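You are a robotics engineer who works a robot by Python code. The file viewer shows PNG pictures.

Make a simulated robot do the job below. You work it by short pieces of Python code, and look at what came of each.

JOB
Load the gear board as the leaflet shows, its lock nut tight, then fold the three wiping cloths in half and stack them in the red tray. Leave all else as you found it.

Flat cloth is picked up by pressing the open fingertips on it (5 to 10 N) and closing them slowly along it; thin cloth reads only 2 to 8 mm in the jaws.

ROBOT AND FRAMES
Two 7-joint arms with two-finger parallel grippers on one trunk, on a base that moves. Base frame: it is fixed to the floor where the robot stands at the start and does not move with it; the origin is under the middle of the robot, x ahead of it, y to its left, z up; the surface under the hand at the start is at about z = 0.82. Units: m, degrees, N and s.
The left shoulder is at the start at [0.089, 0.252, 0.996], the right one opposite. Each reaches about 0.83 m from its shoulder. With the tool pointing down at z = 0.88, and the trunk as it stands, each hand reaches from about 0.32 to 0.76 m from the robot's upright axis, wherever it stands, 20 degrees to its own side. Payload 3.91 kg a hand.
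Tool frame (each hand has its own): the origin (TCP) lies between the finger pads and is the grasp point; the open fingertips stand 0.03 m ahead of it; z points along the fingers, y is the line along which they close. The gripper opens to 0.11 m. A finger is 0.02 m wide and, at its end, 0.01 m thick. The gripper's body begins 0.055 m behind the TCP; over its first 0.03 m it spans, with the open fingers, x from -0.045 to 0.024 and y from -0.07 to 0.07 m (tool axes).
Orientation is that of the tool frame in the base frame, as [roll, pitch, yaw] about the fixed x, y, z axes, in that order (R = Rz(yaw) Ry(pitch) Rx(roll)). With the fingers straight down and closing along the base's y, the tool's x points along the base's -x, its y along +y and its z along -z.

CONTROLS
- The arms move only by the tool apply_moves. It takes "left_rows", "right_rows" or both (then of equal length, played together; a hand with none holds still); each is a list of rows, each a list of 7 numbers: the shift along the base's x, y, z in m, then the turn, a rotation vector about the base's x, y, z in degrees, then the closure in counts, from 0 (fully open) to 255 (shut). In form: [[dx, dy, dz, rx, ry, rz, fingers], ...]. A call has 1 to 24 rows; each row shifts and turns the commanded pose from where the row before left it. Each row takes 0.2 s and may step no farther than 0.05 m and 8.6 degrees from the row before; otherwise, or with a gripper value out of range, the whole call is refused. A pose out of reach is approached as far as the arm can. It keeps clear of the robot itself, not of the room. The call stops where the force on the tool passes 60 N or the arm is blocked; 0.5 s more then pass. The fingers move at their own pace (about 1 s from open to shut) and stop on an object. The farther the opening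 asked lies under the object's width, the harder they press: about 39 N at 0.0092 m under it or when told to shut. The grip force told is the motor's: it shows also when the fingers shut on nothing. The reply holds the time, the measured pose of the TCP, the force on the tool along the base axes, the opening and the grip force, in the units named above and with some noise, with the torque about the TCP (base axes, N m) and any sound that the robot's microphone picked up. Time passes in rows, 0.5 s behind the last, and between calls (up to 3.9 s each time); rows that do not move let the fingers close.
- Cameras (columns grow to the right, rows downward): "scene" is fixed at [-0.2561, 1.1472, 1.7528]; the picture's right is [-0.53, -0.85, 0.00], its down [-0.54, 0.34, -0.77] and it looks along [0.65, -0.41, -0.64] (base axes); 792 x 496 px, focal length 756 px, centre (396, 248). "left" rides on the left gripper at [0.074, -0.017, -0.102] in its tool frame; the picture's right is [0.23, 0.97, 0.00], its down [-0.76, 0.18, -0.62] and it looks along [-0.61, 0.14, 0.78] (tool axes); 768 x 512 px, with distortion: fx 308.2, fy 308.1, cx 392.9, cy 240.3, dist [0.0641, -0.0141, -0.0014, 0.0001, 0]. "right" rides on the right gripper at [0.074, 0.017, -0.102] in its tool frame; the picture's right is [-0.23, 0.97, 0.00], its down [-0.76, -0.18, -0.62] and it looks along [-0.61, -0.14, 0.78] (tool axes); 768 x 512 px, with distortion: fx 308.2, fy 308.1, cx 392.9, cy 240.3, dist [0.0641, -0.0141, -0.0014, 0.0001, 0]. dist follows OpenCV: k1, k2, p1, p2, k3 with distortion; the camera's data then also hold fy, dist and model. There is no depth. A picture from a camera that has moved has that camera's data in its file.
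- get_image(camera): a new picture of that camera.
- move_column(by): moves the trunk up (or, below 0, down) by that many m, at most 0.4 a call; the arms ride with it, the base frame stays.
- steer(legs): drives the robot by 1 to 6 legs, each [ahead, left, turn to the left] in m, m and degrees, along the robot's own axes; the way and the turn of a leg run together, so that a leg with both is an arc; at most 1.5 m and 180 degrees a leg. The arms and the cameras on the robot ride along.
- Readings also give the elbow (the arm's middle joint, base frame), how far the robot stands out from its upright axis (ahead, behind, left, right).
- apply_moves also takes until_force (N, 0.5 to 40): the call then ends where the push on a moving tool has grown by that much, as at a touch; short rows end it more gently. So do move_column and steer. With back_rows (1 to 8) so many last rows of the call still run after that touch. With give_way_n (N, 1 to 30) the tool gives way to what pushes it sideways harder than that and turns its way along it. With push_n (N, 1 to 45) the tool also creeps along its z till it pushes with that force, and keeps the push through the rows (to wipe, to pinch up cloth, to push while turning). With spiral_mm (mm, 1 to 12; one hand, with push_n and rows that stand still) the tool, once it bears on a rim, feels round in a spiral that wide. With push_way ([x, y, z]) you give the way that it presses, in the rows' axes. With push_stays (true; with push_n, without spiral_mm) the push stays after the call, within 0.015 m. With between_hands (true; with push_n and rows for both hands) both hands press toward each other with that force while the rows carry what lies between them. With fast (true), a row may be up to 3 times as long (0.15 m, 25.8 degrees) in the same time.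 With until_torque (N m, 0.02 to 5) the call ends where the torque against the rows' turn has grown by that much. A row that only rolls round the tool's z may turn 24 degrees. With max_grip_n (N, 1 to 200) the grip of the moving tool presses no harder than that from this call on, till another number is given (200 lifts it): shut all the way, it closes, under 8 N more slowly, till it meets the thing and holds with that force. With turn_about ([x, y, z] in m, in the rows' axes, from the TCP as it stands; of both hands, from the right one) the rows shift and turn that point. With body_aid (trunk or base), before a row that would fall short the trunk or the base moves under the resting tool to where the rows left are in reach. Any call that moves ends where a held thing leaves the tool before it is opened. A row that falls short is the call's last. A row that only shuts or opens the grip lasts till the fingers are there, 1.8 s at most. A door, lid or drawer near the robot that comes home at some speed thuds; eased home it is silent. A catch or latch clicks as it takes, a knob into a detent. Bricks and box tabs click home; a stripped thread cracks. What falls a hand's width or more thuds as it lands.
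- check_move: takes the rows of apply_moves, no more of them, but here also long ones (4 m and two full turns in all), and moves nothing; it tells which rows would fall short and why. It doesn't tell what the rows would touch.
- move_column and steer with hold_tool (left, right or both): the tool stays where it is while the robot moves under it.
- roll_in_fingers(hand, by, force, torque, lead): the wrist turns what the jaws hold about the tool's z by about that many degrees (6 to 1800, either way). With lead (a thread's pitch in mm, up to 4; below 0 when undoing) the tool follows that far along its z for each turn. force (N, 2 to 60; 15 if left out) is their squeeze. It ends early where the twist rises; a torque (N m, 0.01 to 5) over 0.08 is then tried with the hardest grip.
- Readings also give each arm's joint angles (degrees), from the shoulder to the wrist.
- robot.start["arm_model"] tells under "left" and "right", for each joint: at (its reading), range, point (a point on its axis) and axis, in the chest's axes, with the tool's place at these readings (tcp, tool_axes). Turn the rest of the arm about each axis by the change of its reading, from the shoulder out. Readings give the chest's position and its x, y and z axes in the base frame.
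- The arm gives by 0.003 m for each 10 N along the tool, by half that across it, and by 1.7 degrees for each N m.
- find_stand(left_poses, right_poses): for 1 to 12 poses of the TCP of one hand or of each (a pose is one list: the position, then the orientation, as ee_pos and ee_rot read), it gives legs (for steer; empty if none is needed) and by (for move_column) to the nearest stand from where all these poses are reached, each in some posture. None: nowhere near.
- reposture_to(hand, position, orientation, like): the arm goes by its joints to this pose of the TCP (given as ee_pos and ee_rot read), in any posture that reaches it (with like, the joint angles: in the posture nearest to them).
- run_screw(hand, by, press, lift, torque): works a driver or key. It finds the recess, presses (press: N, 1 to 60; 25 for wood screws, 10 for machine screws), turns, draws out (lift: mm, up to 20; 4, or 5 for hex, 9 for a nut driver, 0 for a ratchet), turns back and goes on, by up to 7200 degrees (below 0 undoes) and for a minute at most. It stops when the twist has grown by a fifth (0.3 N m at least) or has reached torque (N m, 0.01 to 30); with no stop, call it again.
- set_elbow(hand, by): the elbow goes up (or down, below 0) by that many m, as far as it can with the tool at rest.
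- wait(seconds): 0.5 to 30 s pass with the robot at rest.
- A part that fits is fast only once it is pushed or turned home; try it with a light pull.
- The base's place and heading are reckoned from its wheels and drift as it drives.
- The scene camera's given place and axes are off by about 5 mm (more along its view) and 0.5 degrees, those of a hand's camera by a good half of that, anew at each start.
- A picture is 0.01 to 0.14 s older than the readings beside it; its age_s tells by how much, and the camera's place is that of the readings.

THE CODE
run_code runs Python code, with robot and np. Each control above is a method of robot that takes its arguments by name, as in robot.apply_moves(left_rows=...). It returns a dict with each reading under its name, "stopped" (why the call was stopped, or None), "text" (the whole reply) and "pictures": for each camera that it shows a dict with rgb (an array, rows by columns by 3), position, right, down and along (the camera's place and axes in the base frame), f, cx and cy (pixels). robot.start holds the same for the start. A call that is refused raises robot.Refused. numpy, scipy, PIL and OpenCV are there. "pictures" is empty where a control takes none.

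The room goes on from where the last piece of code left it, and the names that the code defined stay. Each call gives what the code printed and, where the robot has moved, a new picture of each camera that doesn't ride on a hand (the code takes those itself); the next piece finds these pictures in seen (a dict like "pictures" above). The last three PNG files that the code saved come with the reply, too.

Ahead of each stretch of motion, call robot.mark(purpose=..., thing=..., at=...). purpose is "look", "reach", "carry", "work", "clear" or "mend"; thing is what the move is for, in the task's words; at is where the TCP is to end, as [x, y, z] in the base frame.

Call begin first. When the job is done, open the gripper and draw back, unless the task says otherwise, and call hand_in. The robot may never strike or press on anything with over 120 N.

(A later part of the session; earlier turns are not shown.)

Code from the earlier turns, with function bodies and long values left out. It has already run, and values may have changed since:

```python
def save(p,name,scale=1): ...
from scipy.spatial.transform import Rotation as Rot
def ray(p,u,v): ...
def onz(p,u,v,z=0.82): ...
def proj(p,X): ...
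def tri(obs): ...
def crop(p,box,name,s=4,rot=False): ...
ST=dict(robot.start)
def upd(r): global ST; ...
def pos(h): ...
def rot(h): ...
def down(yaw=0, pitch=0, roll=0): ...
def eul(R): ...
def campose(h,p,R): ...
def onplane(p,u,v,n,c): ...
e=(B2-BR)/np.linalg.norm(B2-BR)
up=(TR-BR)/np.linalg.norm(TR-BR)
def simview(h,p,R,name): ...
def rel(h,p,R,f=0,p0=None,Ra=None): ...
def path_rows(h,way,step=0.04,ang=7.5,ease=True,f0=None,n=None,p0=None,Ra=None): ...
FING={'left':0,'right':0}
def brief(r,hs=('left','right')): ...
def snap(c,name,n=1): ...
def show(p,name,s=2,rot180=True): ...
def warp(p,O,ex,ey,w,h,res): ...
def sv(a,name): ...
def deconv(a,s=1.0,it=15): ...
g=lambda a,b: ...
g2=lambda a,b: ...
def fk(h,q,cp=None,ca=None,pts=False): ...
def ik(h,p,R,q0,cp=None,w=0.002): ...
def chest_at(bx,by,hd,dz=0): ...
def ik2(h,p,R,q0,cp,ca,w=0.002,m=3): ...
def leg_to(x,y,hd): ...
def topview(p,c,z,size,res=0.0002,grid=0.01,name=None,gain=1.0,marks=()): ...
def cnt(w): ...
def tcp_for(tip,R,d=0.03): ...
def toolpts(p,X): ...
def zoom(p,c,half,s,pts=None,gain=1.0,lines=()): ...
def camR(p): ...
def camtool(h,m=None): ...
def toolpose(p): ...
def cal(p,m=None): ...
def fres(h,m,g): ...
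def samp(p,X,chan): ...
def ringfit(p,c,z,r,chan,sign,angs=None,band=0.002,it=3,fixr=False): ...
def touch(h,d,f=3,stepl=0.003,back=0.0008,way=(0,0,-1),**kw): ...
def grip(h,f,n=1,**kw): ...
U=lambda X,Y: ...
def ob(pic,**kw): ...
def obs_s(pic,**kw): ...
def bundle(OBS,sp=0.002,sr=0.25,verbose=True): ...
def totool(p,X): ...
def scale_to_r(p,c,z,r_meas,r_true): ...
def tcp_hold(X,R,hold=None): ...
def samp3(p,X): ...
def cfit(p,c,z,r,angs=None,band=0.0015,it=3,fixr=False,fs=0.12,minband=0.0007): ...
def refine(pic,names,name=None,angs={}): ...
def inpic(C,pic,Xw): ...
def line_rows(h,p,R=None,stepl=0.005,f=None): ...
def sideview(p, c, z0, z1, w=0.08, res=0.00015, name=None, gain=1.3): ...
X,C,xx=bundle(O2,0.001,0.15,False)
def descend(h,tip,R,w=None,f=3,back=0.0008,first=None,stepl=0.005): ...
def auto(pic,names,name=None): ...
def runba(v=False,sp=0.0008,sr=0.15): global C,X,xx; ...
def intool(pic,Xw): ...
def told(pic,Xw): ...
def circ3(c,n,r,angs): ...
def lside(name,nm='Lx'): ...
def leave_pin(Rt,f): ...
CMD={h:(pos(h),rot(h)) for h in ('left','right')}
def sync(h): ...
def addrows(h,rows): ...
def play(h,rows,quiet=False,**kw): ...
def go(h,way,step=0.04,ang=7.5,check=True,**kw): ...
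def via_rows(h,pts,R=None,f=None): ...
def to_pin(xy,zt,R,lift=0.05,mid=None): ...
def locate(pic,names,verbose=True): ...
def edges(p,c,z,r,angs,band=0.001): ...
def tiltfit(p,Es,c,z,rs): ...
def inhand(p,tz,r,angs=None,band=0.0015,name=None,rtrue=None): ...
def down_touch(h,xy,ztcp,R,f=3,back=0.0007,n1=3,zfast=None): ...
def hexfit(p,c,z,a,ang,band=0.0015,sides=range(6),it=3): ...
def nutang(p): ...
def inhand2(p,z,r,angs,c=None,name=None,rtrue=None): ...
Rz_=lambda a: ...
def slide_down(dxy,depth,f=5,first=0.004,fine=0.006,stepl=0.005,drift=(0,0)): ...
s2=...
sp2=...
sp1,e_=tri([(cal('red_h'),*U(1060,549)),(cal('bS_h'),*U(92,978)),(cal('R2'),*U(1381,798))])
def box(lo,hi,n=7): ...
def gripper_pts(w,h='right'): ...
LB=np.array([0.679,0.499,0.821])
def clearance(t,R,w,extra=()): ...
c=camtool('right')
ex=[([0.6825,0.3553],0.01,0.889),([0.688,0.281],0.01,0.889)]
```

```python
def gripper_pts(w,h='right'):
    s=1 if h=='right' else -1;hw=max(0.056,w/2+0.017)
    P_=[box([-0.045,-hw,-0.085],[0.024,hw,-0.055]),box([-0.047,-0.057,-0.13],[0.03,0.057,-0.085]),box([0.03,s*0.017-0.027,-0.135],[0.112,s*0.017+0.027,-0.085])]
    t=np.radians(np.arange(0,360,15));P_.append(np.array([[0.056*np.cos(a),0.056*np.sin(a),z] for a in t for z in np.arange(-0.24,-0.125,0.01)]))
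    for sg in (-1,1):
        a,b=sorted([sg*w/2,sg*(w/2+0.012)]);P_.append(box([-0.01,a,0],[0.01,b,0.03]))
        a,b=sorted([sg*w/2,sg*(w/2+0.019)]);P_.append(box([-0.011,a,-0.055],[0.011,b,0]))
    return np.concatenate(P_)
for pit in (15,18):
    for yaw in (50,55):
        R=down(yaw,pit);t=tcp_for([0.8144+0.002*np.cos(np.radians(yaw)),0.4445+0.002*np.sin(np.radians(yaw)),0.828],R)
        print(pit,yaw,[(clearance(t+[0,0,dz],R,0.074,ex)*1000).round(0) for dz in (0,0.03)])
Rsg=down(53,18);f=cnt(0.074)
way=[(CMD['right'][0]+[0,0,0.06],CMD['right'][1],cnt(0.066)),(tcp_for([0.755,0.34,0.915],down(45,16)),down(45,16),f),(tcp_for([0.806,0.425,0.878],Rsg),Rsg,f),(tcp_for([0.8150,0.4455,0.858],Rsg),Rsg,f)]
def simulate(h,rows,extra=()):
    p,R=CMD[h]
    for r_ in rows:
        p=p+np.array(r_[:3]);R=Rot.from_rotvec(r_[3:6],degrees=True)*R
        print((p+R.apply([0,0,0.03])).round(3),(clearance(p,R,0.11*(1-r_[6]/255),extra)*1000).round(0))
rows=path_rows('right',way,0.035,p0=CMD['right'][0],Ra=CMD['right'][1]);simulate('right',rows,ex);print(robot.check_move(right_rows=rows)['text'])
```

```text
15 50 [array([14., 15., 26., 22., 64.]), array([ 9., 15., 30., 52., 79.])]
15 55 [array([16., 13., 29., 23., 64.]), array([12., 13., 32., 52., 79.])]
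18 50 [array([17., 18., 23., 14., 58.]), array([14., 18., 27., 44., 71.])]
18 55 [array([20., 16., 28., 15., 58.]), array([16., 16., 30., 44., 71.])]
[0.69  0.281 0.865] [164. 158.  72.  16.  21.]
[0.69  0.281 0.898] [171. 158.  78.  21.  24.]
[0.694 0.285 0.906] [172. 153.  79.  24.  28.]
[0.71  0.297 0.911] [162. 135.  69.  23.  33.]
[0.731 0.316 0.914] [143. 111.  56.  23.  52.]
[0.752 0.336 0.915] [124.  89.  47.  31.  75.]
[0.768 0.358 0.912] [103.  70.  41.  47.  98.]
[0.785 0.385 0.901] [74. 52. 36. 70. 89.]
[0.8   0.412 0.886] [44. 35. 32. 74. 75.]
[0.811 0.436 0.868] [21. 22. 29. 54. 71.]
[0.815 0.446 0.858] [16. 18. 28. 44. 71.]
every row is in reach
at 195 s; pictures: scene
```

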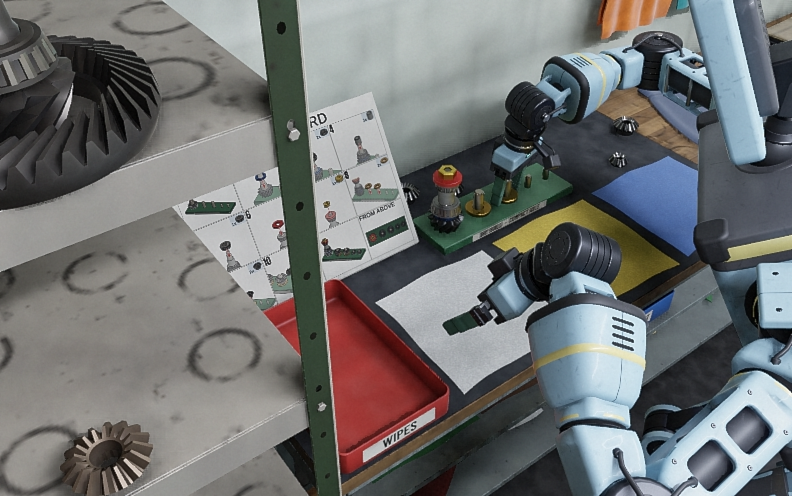

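```python
robot.mark(purpose='reach',thing='side gear',at=list(tcp_for([0.8155,0.446,0.828],Rsg)))
play('right',rows)
p=cal(snap('right','s2_h',6));show(p,'a.png')
z=0.842;f1=cfit(p,s2,z,0.0108,band=0.003,it=4);print(f1)
topview(p,s2,z,0.08,0.0001,0.005,'b.png',1.5,[f1[:3]]);
```

```text
t=197.6 stopped=None
 right pos [0.8093, 0.4374, 0.8861] rot [179.8, 18.2, -127.0] F [-0.2, 0.3, 0.2] T [-0.06, -0.04, -0.03] w 0.0737 g 0.0
   q [116.3, 31.3, -86.7, 61.3, -99.0, 72.0, -162.0]
 right joints allow a turn about the tool's z of: [340.0, -10.0]
   off cmd [-0.1 -0.7 -0.4] [0.27 0.03 0.06]
[0.8152 0.4446 0.0111 0.0001]
at 198 s; pictures: scene, a.png, b.png
```

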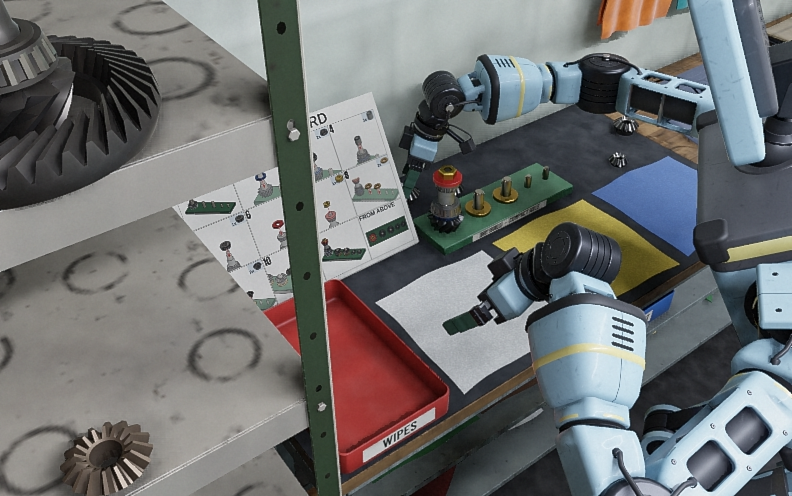

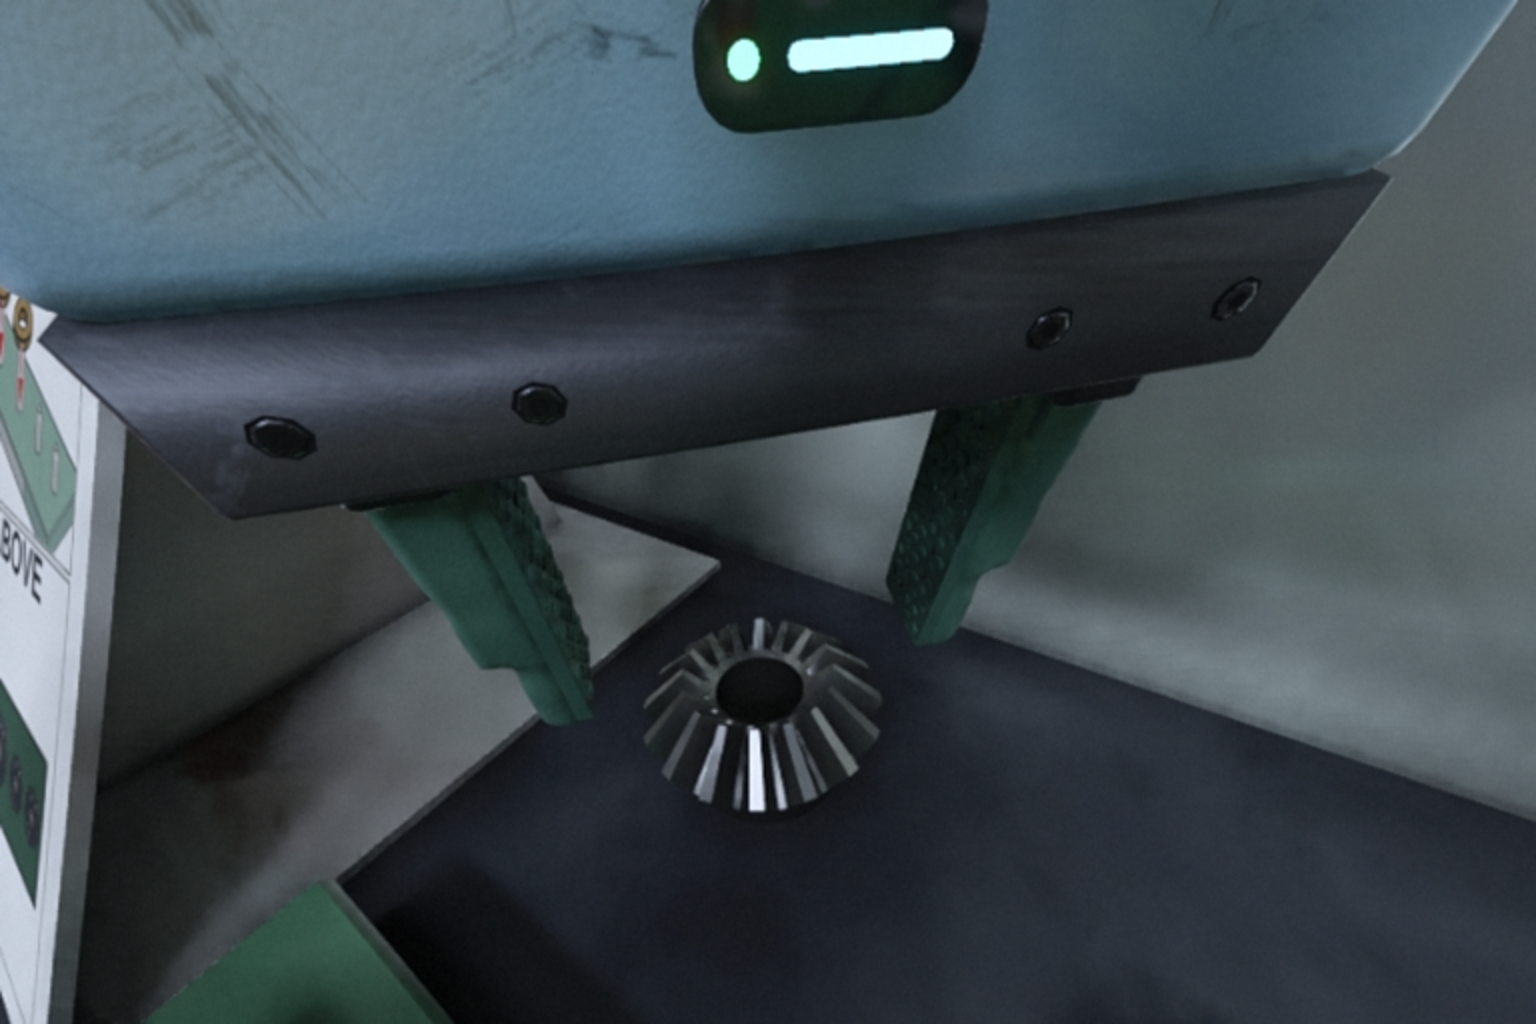

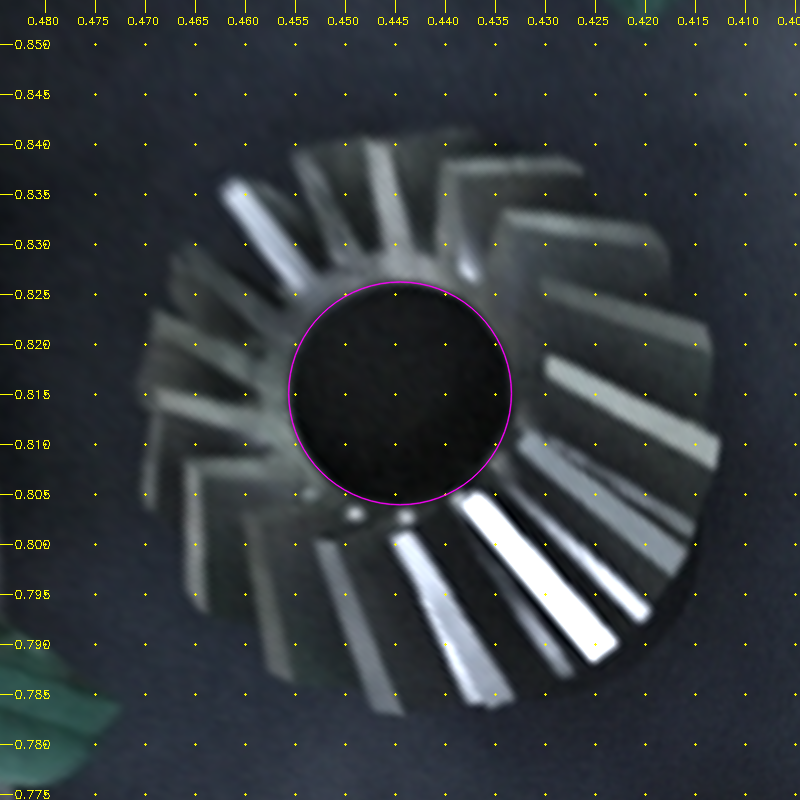

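```python
t=tcp_for([0.8168,0.4470,0.827],Rsg)
r=play('right',via_rows('right',[([t[0],t[1],t[2]+0.015],3),(t,3)],Rsg),until_force=4)
pt=cal(snap('right','s2_t',4))
r=grip('right',cnt(0.044))
p=cal(snap('right','s2_g',6));show(p,'a.png')
for z in (0.841,0.842,0.843):
    a=cfit(pt,onz(pt,*proj(pt,[0.8152,0.4446,0.842])[0],z),z,0.011,band=0.002);b=cfit(p,onz(p,*proj(p,[0.8152,0.4446,0.842])[0],z),z,0.011,band=0.002);print(z,a,b,totool(p,np.r_[b[:2],z]))
print(tiltfit(p,[edges(p,b,z,b[2],np.r_[0:360:3])],b,z,[b[2]]))
```

```text
t=199.1 stopped=None
 right pos [0.811, 0.4394, 0.8554] rot [179.8, 18.3, -127.0] F [0.1, 0.1, 0.3] T [-0.03, -0.01, -0.01] w 0.0737 g 0.1
   q [113.6, 30.4, -87.2, 59.5, -99.9, 69.0, -162.6]
 right joints allow a turn about the tool's z of: [340.0, -10.0]
   off cmd [-0.2 -0.2 -0.1] [ 0.35 -0.03  0.06]
t=199.7 stopped=None
 right pos [0.8111, 0.4394, 0.8555] rot [179.8, 18.3, -127.0] F [0.2, -0.1, 0.2] T [0.0, -0.06, -0.01] w 0.0592 g 38.7
   q [113.6, 30.4, -87.2, 59.4, -99.9, 69.0, -162.6]
 right joints allow a turn about the tool's z of: [340.0, -10.0]
   off cmd [-0.1 -0.2 -0. ] [ 0.35 -0.03  0.06]
0.841 [0.8171 0.4466 0.0113 0.0001] [0.8168 0.4467 0.0113 0.0001] [-0.0039 -0.0005  0.0169]
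0.842 [0.8162 0.4457 0.0112 0.0001] [0.8159 0.4459 0.0112 0.0001] [-0.0031 -0.0003  0.0156]
0.843 [0.8153 0.4449 0.011  0.0001] [0.815  0.4451 0.0111 0.0001] [-0.0023 -0.0001  0.0142]
(array([0.8151, 0.4451, 0.012 , 0.0207, 0.0112]), np.float64(0.07229252958913021))
at 200 s; pictures: scene, a.png
```

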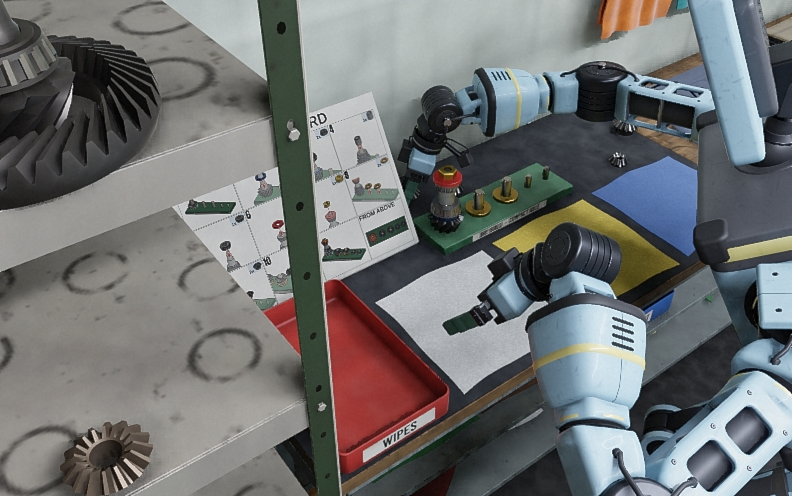

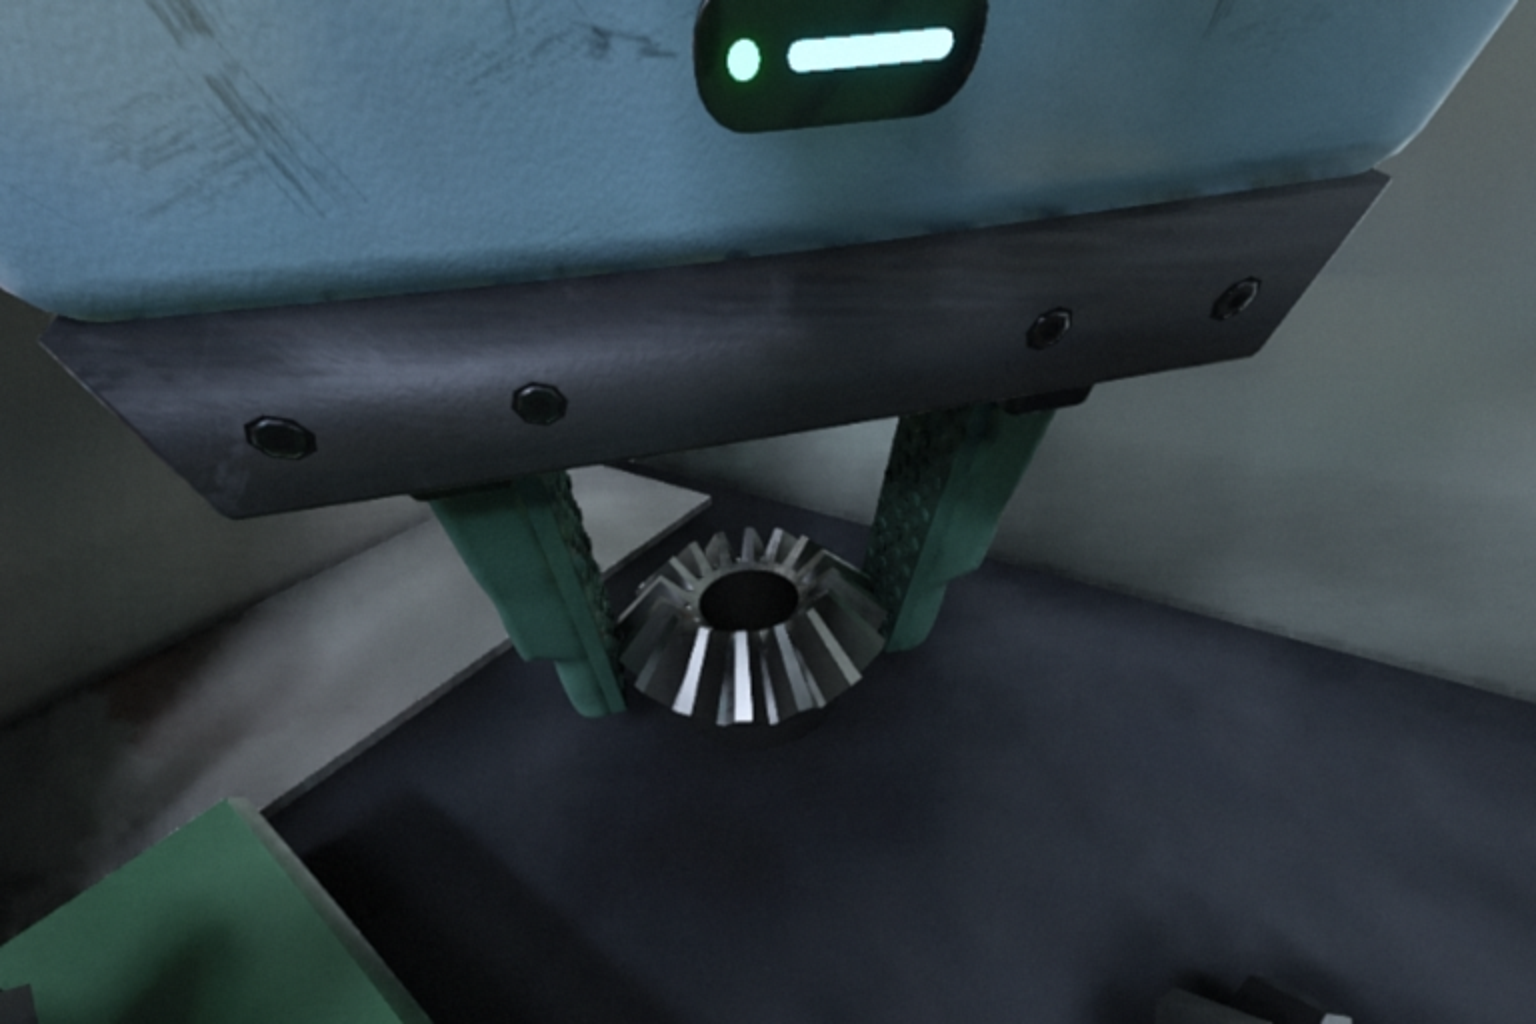

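```python
obs=[]
for nm,uv in [('pin21',(384,806)),('pin14',(680,496)),('pin16',(680,515)),('pin19',(686,538)),('s2_h',(759,689)),('s2_t',(751,600))]:
    q=cal(nm);z=0.8435;f_=cfit(q,onz(q,*U(*uv),z),z,0.011,band=0.002,it=4);print(nm,f_,q['position'][2]-z);obs.append((q,*proj(q,np.r_[f_[:2],z])[0]))
print(tri(obs))
q=cal('s2_g');a=topview(q,[0.815,0.445],0.8195,0.08,0.0001,0.005,None,4,[(0.8146,0.4447,0.020)])
b=topview(q,[0.815,0.445],0.836,0.08,0.0001,0.005,None,2.5,[(0.8146,0.4447,0.030)])
sv(np.concatenate([a,b],1),'a.png')
```

```text
pin21 [0.8167 0.4454 0.011  0.0001] 0.25110484551724677
pin14 [0.8134 0.444  0.0109 0.0002] 0.22601231472257421
pin16 [0.8133 0.4441 0.0108 0.0002] 0.2396046341995307
pin19 [0.813  0.444  0.0108 0.0002] 0.2569072552982611
s2_h [0.8142 0.4436 0.011  0.0001] 0.11819174007708033
s2_t [0.8149 0.4445 0.011  0.0001] 0.0873943508425381
(array([0.8153, 0.4444, 0.8421]), [np.float64(0.002047866137820052), np.float64(0.0007295944893409291), np.float64(0.0007921710066768414), np.float64(0.0010992781155855517), np.float64(0.0002553832102487666), np.float64(0.000920053956551393)])
at 200 s; pictures: a.png
```

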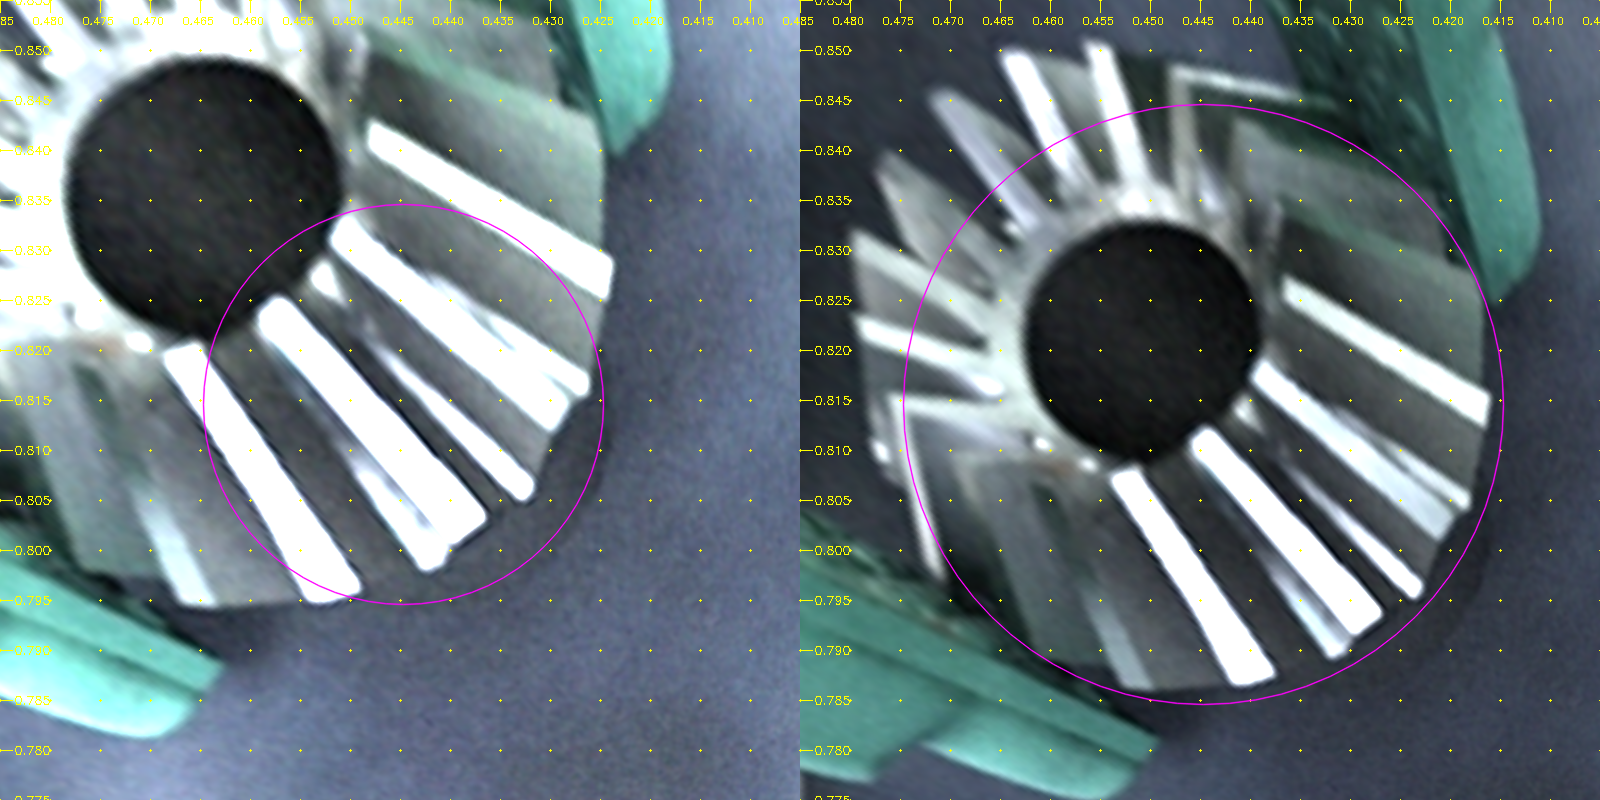

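```python
sync('right');F=FING['right'];Rgr=rot('right');Rp=Rz_(7)*Rgr
p=cal('s2_g');z=0.8433;b=cfit(p,onz(p,*proj(p,[0.8148,0.4449,z])[0],z),z,0.011,band=0.002);HOLD=totool(p,np.r_[b[:2],z]);print(b,HOLD)
way=[(tcp_hold([0.811,0.437,0.875],Rgr),Rgr,F),(tcp_hold([0.775,0.385,0.925],Rgr),Rgr,F),(tcp_hold([0.71,0.357,0.929],Rp),Rp,F),(tcp_hold([0.6823,0.3553,0.918],Rp),Rp,F)]
rows=path_rows('right',way,0.03,p0=CMD['right'][0],Ra=CMD['right'][1]);simulate('right',rows,ex[1:]);print(robot.check_move(right_rows=rows)['text'])
robot.mark(purpose='carry',thing='side gear',at=list(tcp_hold([0.6823,0.3553,0.872],Rp)))
play('right',rows)
p=cal(snap('right','s2_p',8));show(p,'a.png')
L=cal(snap('left','Lx',12));L['avg']=deconv(L['avg'],1.0,10);sideview(L,[0.692,0.357],0.82,0.95,0.1,0.00015,'b.png',gain=1.7);
```

```text
[0.8148 0.4448 0.011  0.0001] [-0.002  -0.0001  0.0138]
[0.816 0.445 0.842] [18. 17. 28. 61.]
[0.811 0.436 0.866] [22. 22. 29. 68.]
[0.802 0.419 0.887] [39. 33. 31. 77.]
[0.788 0.399 0.904] [65. 48. 38. 89.]
[0.771 0.384 0.91 ] [88. 65. 42. 95.]
[0.747 0.37  0.912] [105.  88.  33.  92.]
[0.72  0.361 0.913] [120. 115.  31.  69.]
[0.695 0.358 0.908] [129. 140.  30.  53.]
[0.684 0.358 0.902] [132. 151.  31.  47.]
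every row is in reach
t=201.9 stopped=None
 right pos [0.6786, 0.3498, 0.9307] rot [-179.8, 17.8, -119.8] F [0.3, 0.1, -2.8] T [-0.03, 0.03, 0.0] w 0.0592 g 38.7
   q [119.4, 52.0, -85.7, 107.4, -100.0, 79.2, -143.7]
 right joints allow a turn about the tool's z of: [320.0, -30.0]
   off cmd [-0.6 -0.1  0.2] [-0.62 -0.08  0.08]
at 202 s; pictures: scene, a.png, b.png
```

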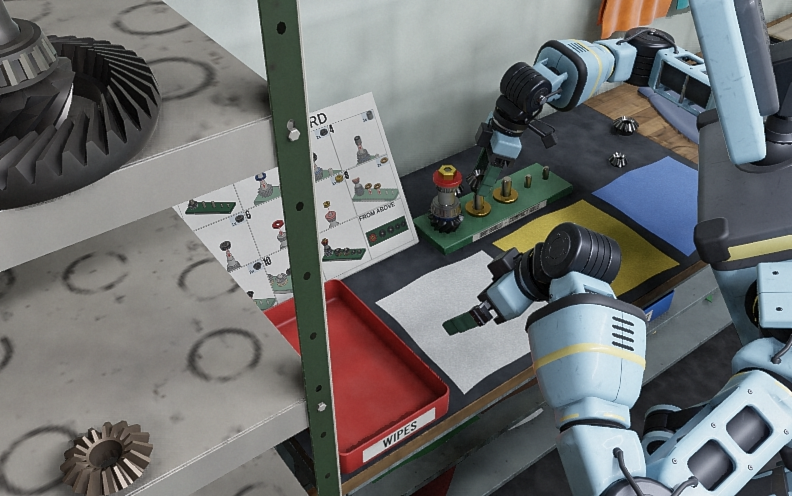

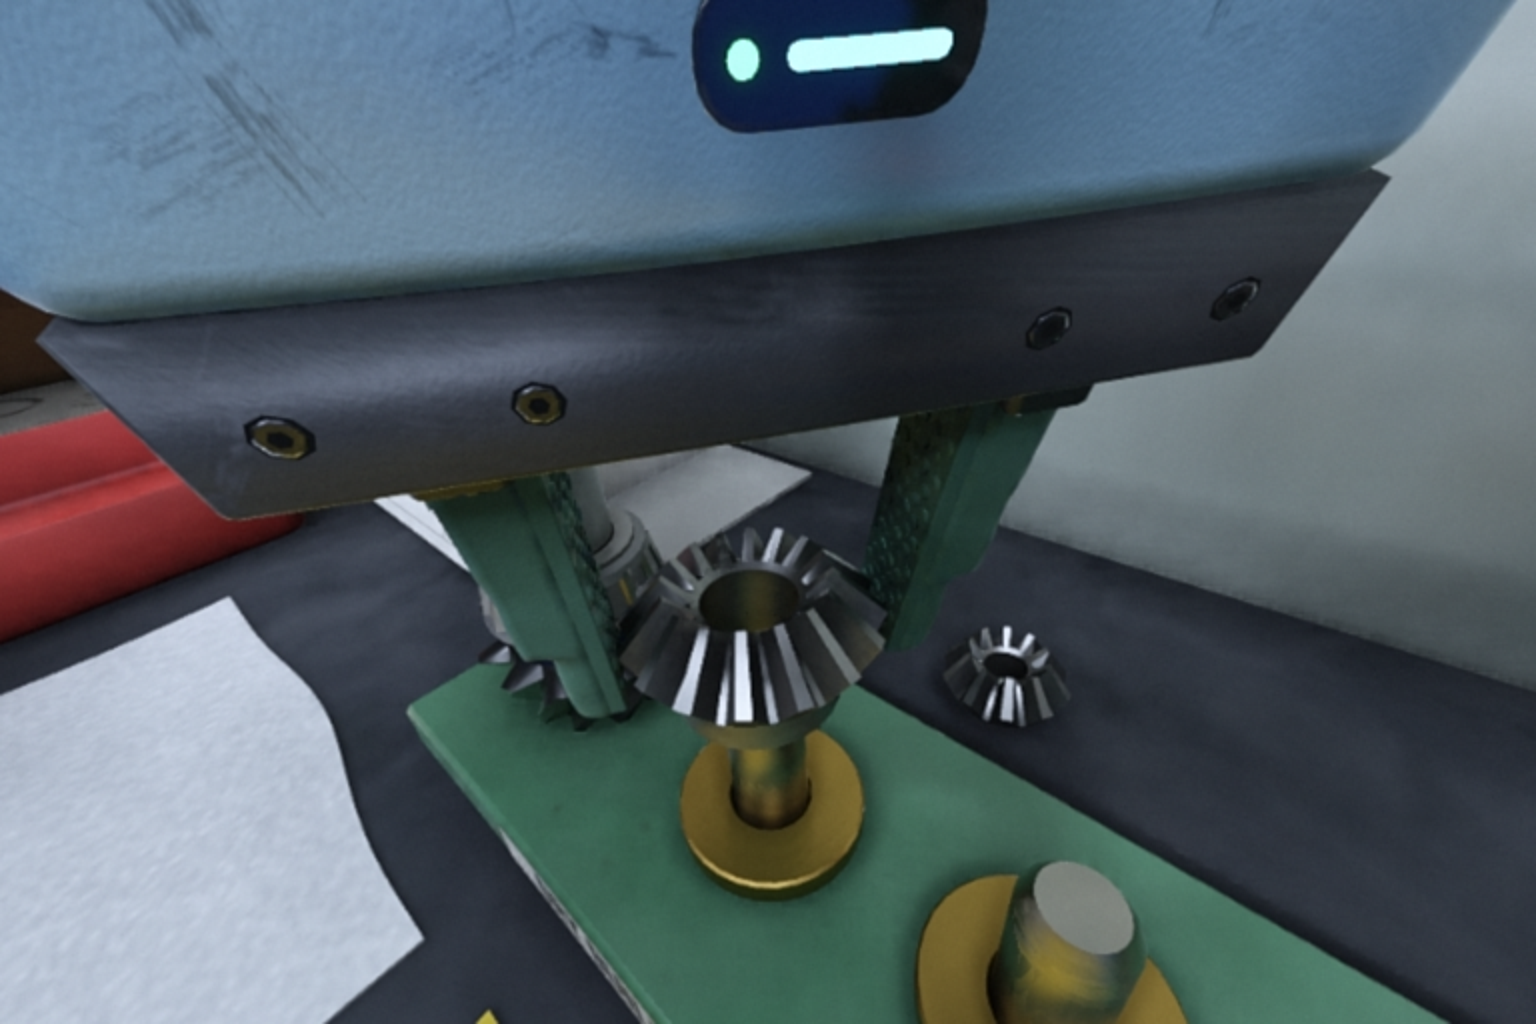

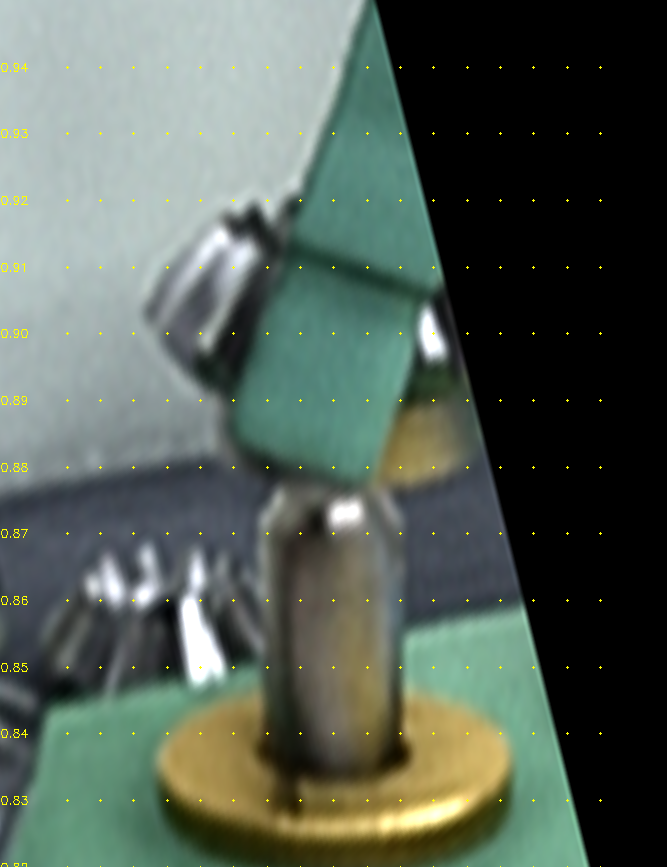

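```python
p=cal('s2_p')
for z in (0.8468,0.8478): print(z,cfit(p,X['p1'],z,0.0259,60+np.r_[70:290:2],band=0.002,it=4))
for z in (0.887,0.888): print(z,cfit(p,X['p2'],z,0.0076,band=0.003,it=4))
q=cal('g1_d');print('earlier washer',cfit(q,X['p1'],0.8478,0.0259,60+np.r_[120:240:2],band=0.002,it=4),cfit(q,X['p2'],0.888,0.0076,band=0.003,it=4))
c=p['tcp']+p['R'].apply(HOLD);print(c,cfit(p,c,c[2],0.011));ax=(p['R']*Rgr.inv()).apply([0,0,1]);foot=c-ax*0.0238;print('foot',foot)
hub=cfit(p,foot,foot[2],0.020,60+np.r_[140:215:2],band=0.002,fixr=True);print('hub',hub)
a=topview(p,foot,foot[2],0.06,0.0001,0.005,None,2,[(foot[0],foot[1],0.020)]);b=topview(p,X['p1'],0.8478,0.06,0.0001,0.005,None,1.6,[(0.6825,0.3553,0.010),(0.6825,0.3553,0.0259)])
sv(np.concatenate([a,b],1),'a.png')
```

```text
0.8468 [0.6825 0.3551 0.026  0.0001]
0.8478 [0.682  0.3546 0.0258 0.0001]
0.887 [0.6892 0.2808 0.0076 0.    ]
0.888 [0.6885 0.2808 0.0075 0.    ]
earlier washer [0.6831 0.3563 0.0266 0.    ] [0.6894 0.2816 0.0076 0.0001]
[0.6817 0.3558 0.9184] [0.6817 0.3556 0.0112 0.0001]
foot [0.6818 0.3556 0.8946]
hub [0.6808 0.3545 0.02   0.0001]
at 202 s; pictures: a.png
```

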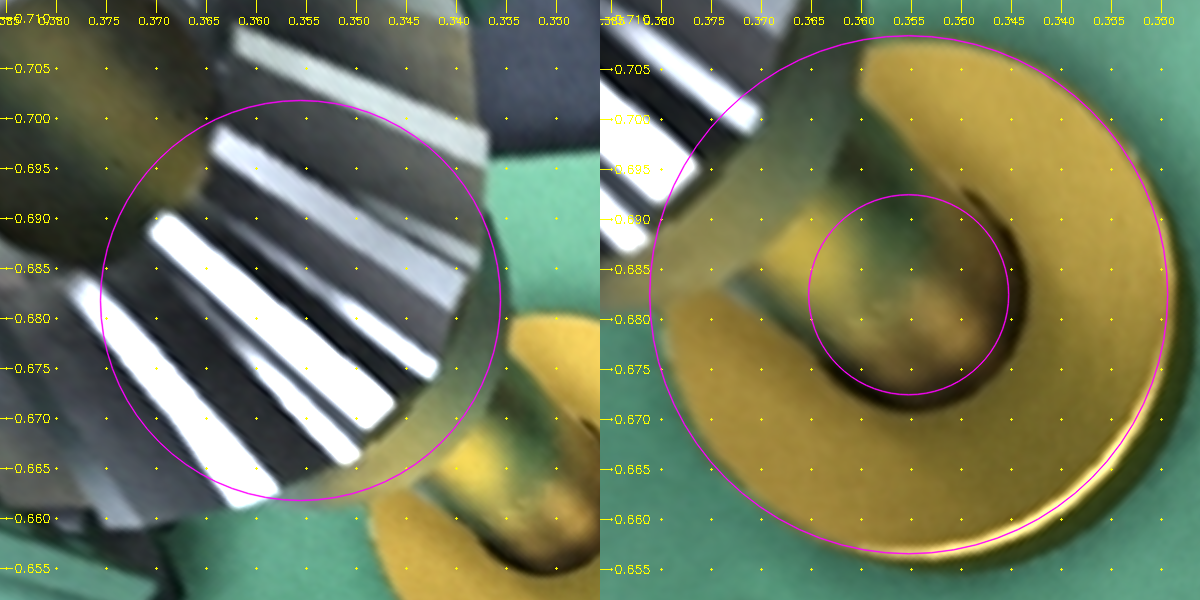

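```python
r=slide_down((0.0010,0.0008),0.050,f=6)
print('gear foot',pos('right')+rot('right').apply(HOLD)-[0,0,0.0238])
p=cal(snap('right','s2_d',4));show(p,'a.png')
L=cal(snap('left','Lx',12));L['avg']=deconv(L['avg'],1.0,10);sideview(L,[0.692,0.357],0.82,0.95,0.1,0.00015,'b.png',gain=1.7);
```

```text
t=205.2 stopped=stopped in row 13 (right hand): the force on the tool changed by as much as was asked; the commanded pose now lies on the row's line, as far along as the tool got
 right pos [0.6801, 0.3508, 0.8851] rot [-179.9, 18.0, -119.9] F [0.2, 0.4, -2.1] T [-0.09, 0.05, 0.0] w 0.0589 g 39.1
   q [116.1, 52.0, -89.0, 107.0, -104.0, 74.0, -143.1]
 right joints allow a turn about the tool's z of: [320.0, -30.0] | stopped in row 13 (right hand): the force on the tool changed by as much as was asked; the commanded pose now lies on the row's line, as far along as the tool got
   off cmd [0. 0. 0.] [0. 0. 0.]
gear foot [0.6833 0.3562 0.8488]
at 205 s; pictures: scene, a.png, b.png
```

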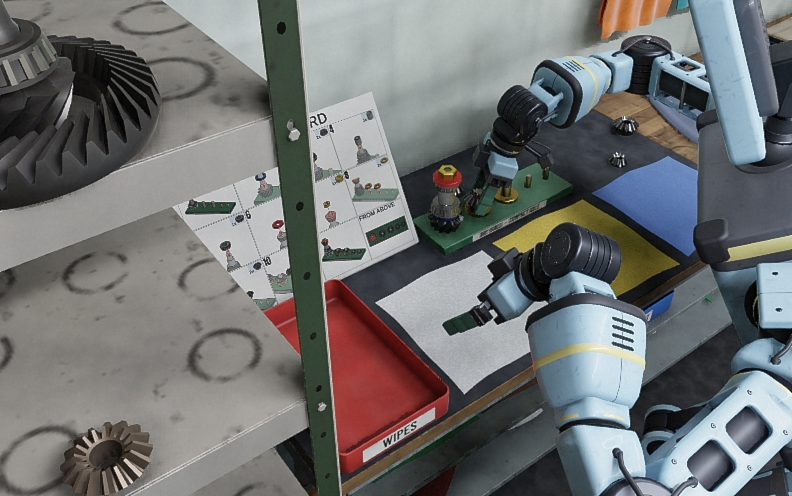

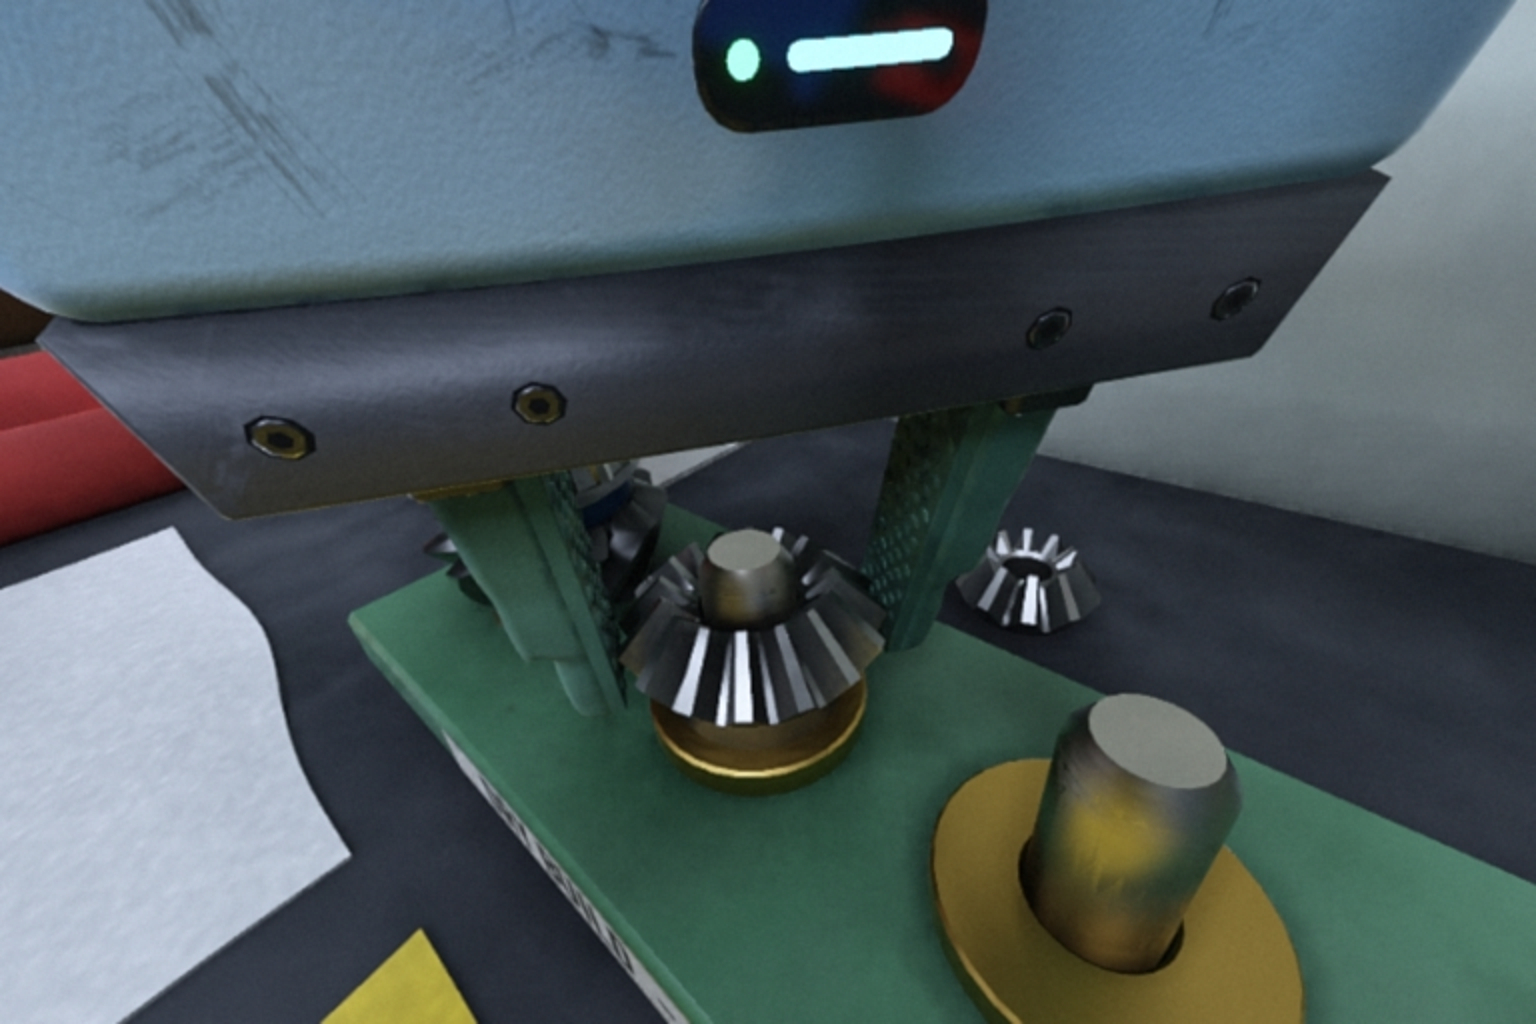

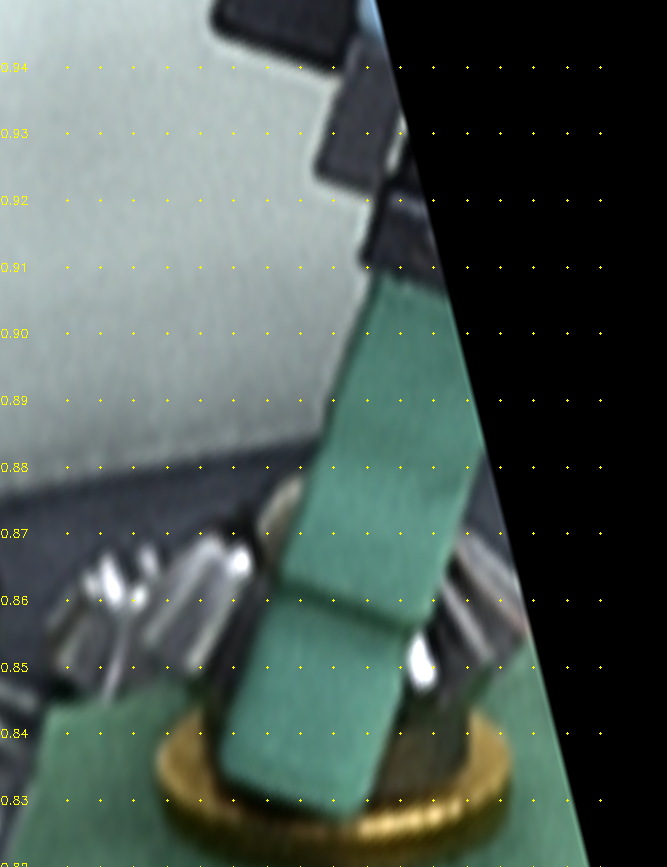

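```python
robot.mark(purpose='clear',thing='side gear',at=list(pos('right')+[0,0,0.05]))
f=cnt(0.074);grip('right',f,quiet=True)
s1=np.array([0.764,-0.143,0.8435]);R1_=down(-45,0)
way=[(pos('right')+[0,-0.004,0.05],rot('right'),f),([0.70,0.27,0.955],down(45,15),f),([0.755,-0.09,0.935],down(-35,2),f),(tcp_for([s1[0],s1[1],0.862],R1_),R1_,f)]
robot.mark(purpose='reach',thing='side gear',at=[s1[0],s1[1],0.857])
go('right',way,step=0.045,ang=8.2)
p=cal(snap('right','s1_h',6));show(p,'a.png')
topview(p,s1,0.8433,0.08,0.0001,0.005,'b.png',1.5);
```

```text
t=209.5 stopped=None
 right pos [0.7635, -0.1438, 0.8915] rot [179.9, 0.0, 134.9] F [-0.1, 0.3, 0.0] T [-0.05, -0.03, 0.01] w 0.0739 g 0.0
   q [119.0, 106.7, -91.0, 94.6, -89.8, 87.6, -106.6]
 right joints allow a turn about the tool's z of: [270.0, -60.0]
   off cmd [-0.5 -0.8 -0.5] [ 0.07 -0.07 -0.1 ]
at 210 s; pictures: scene, a.png, b.png
```

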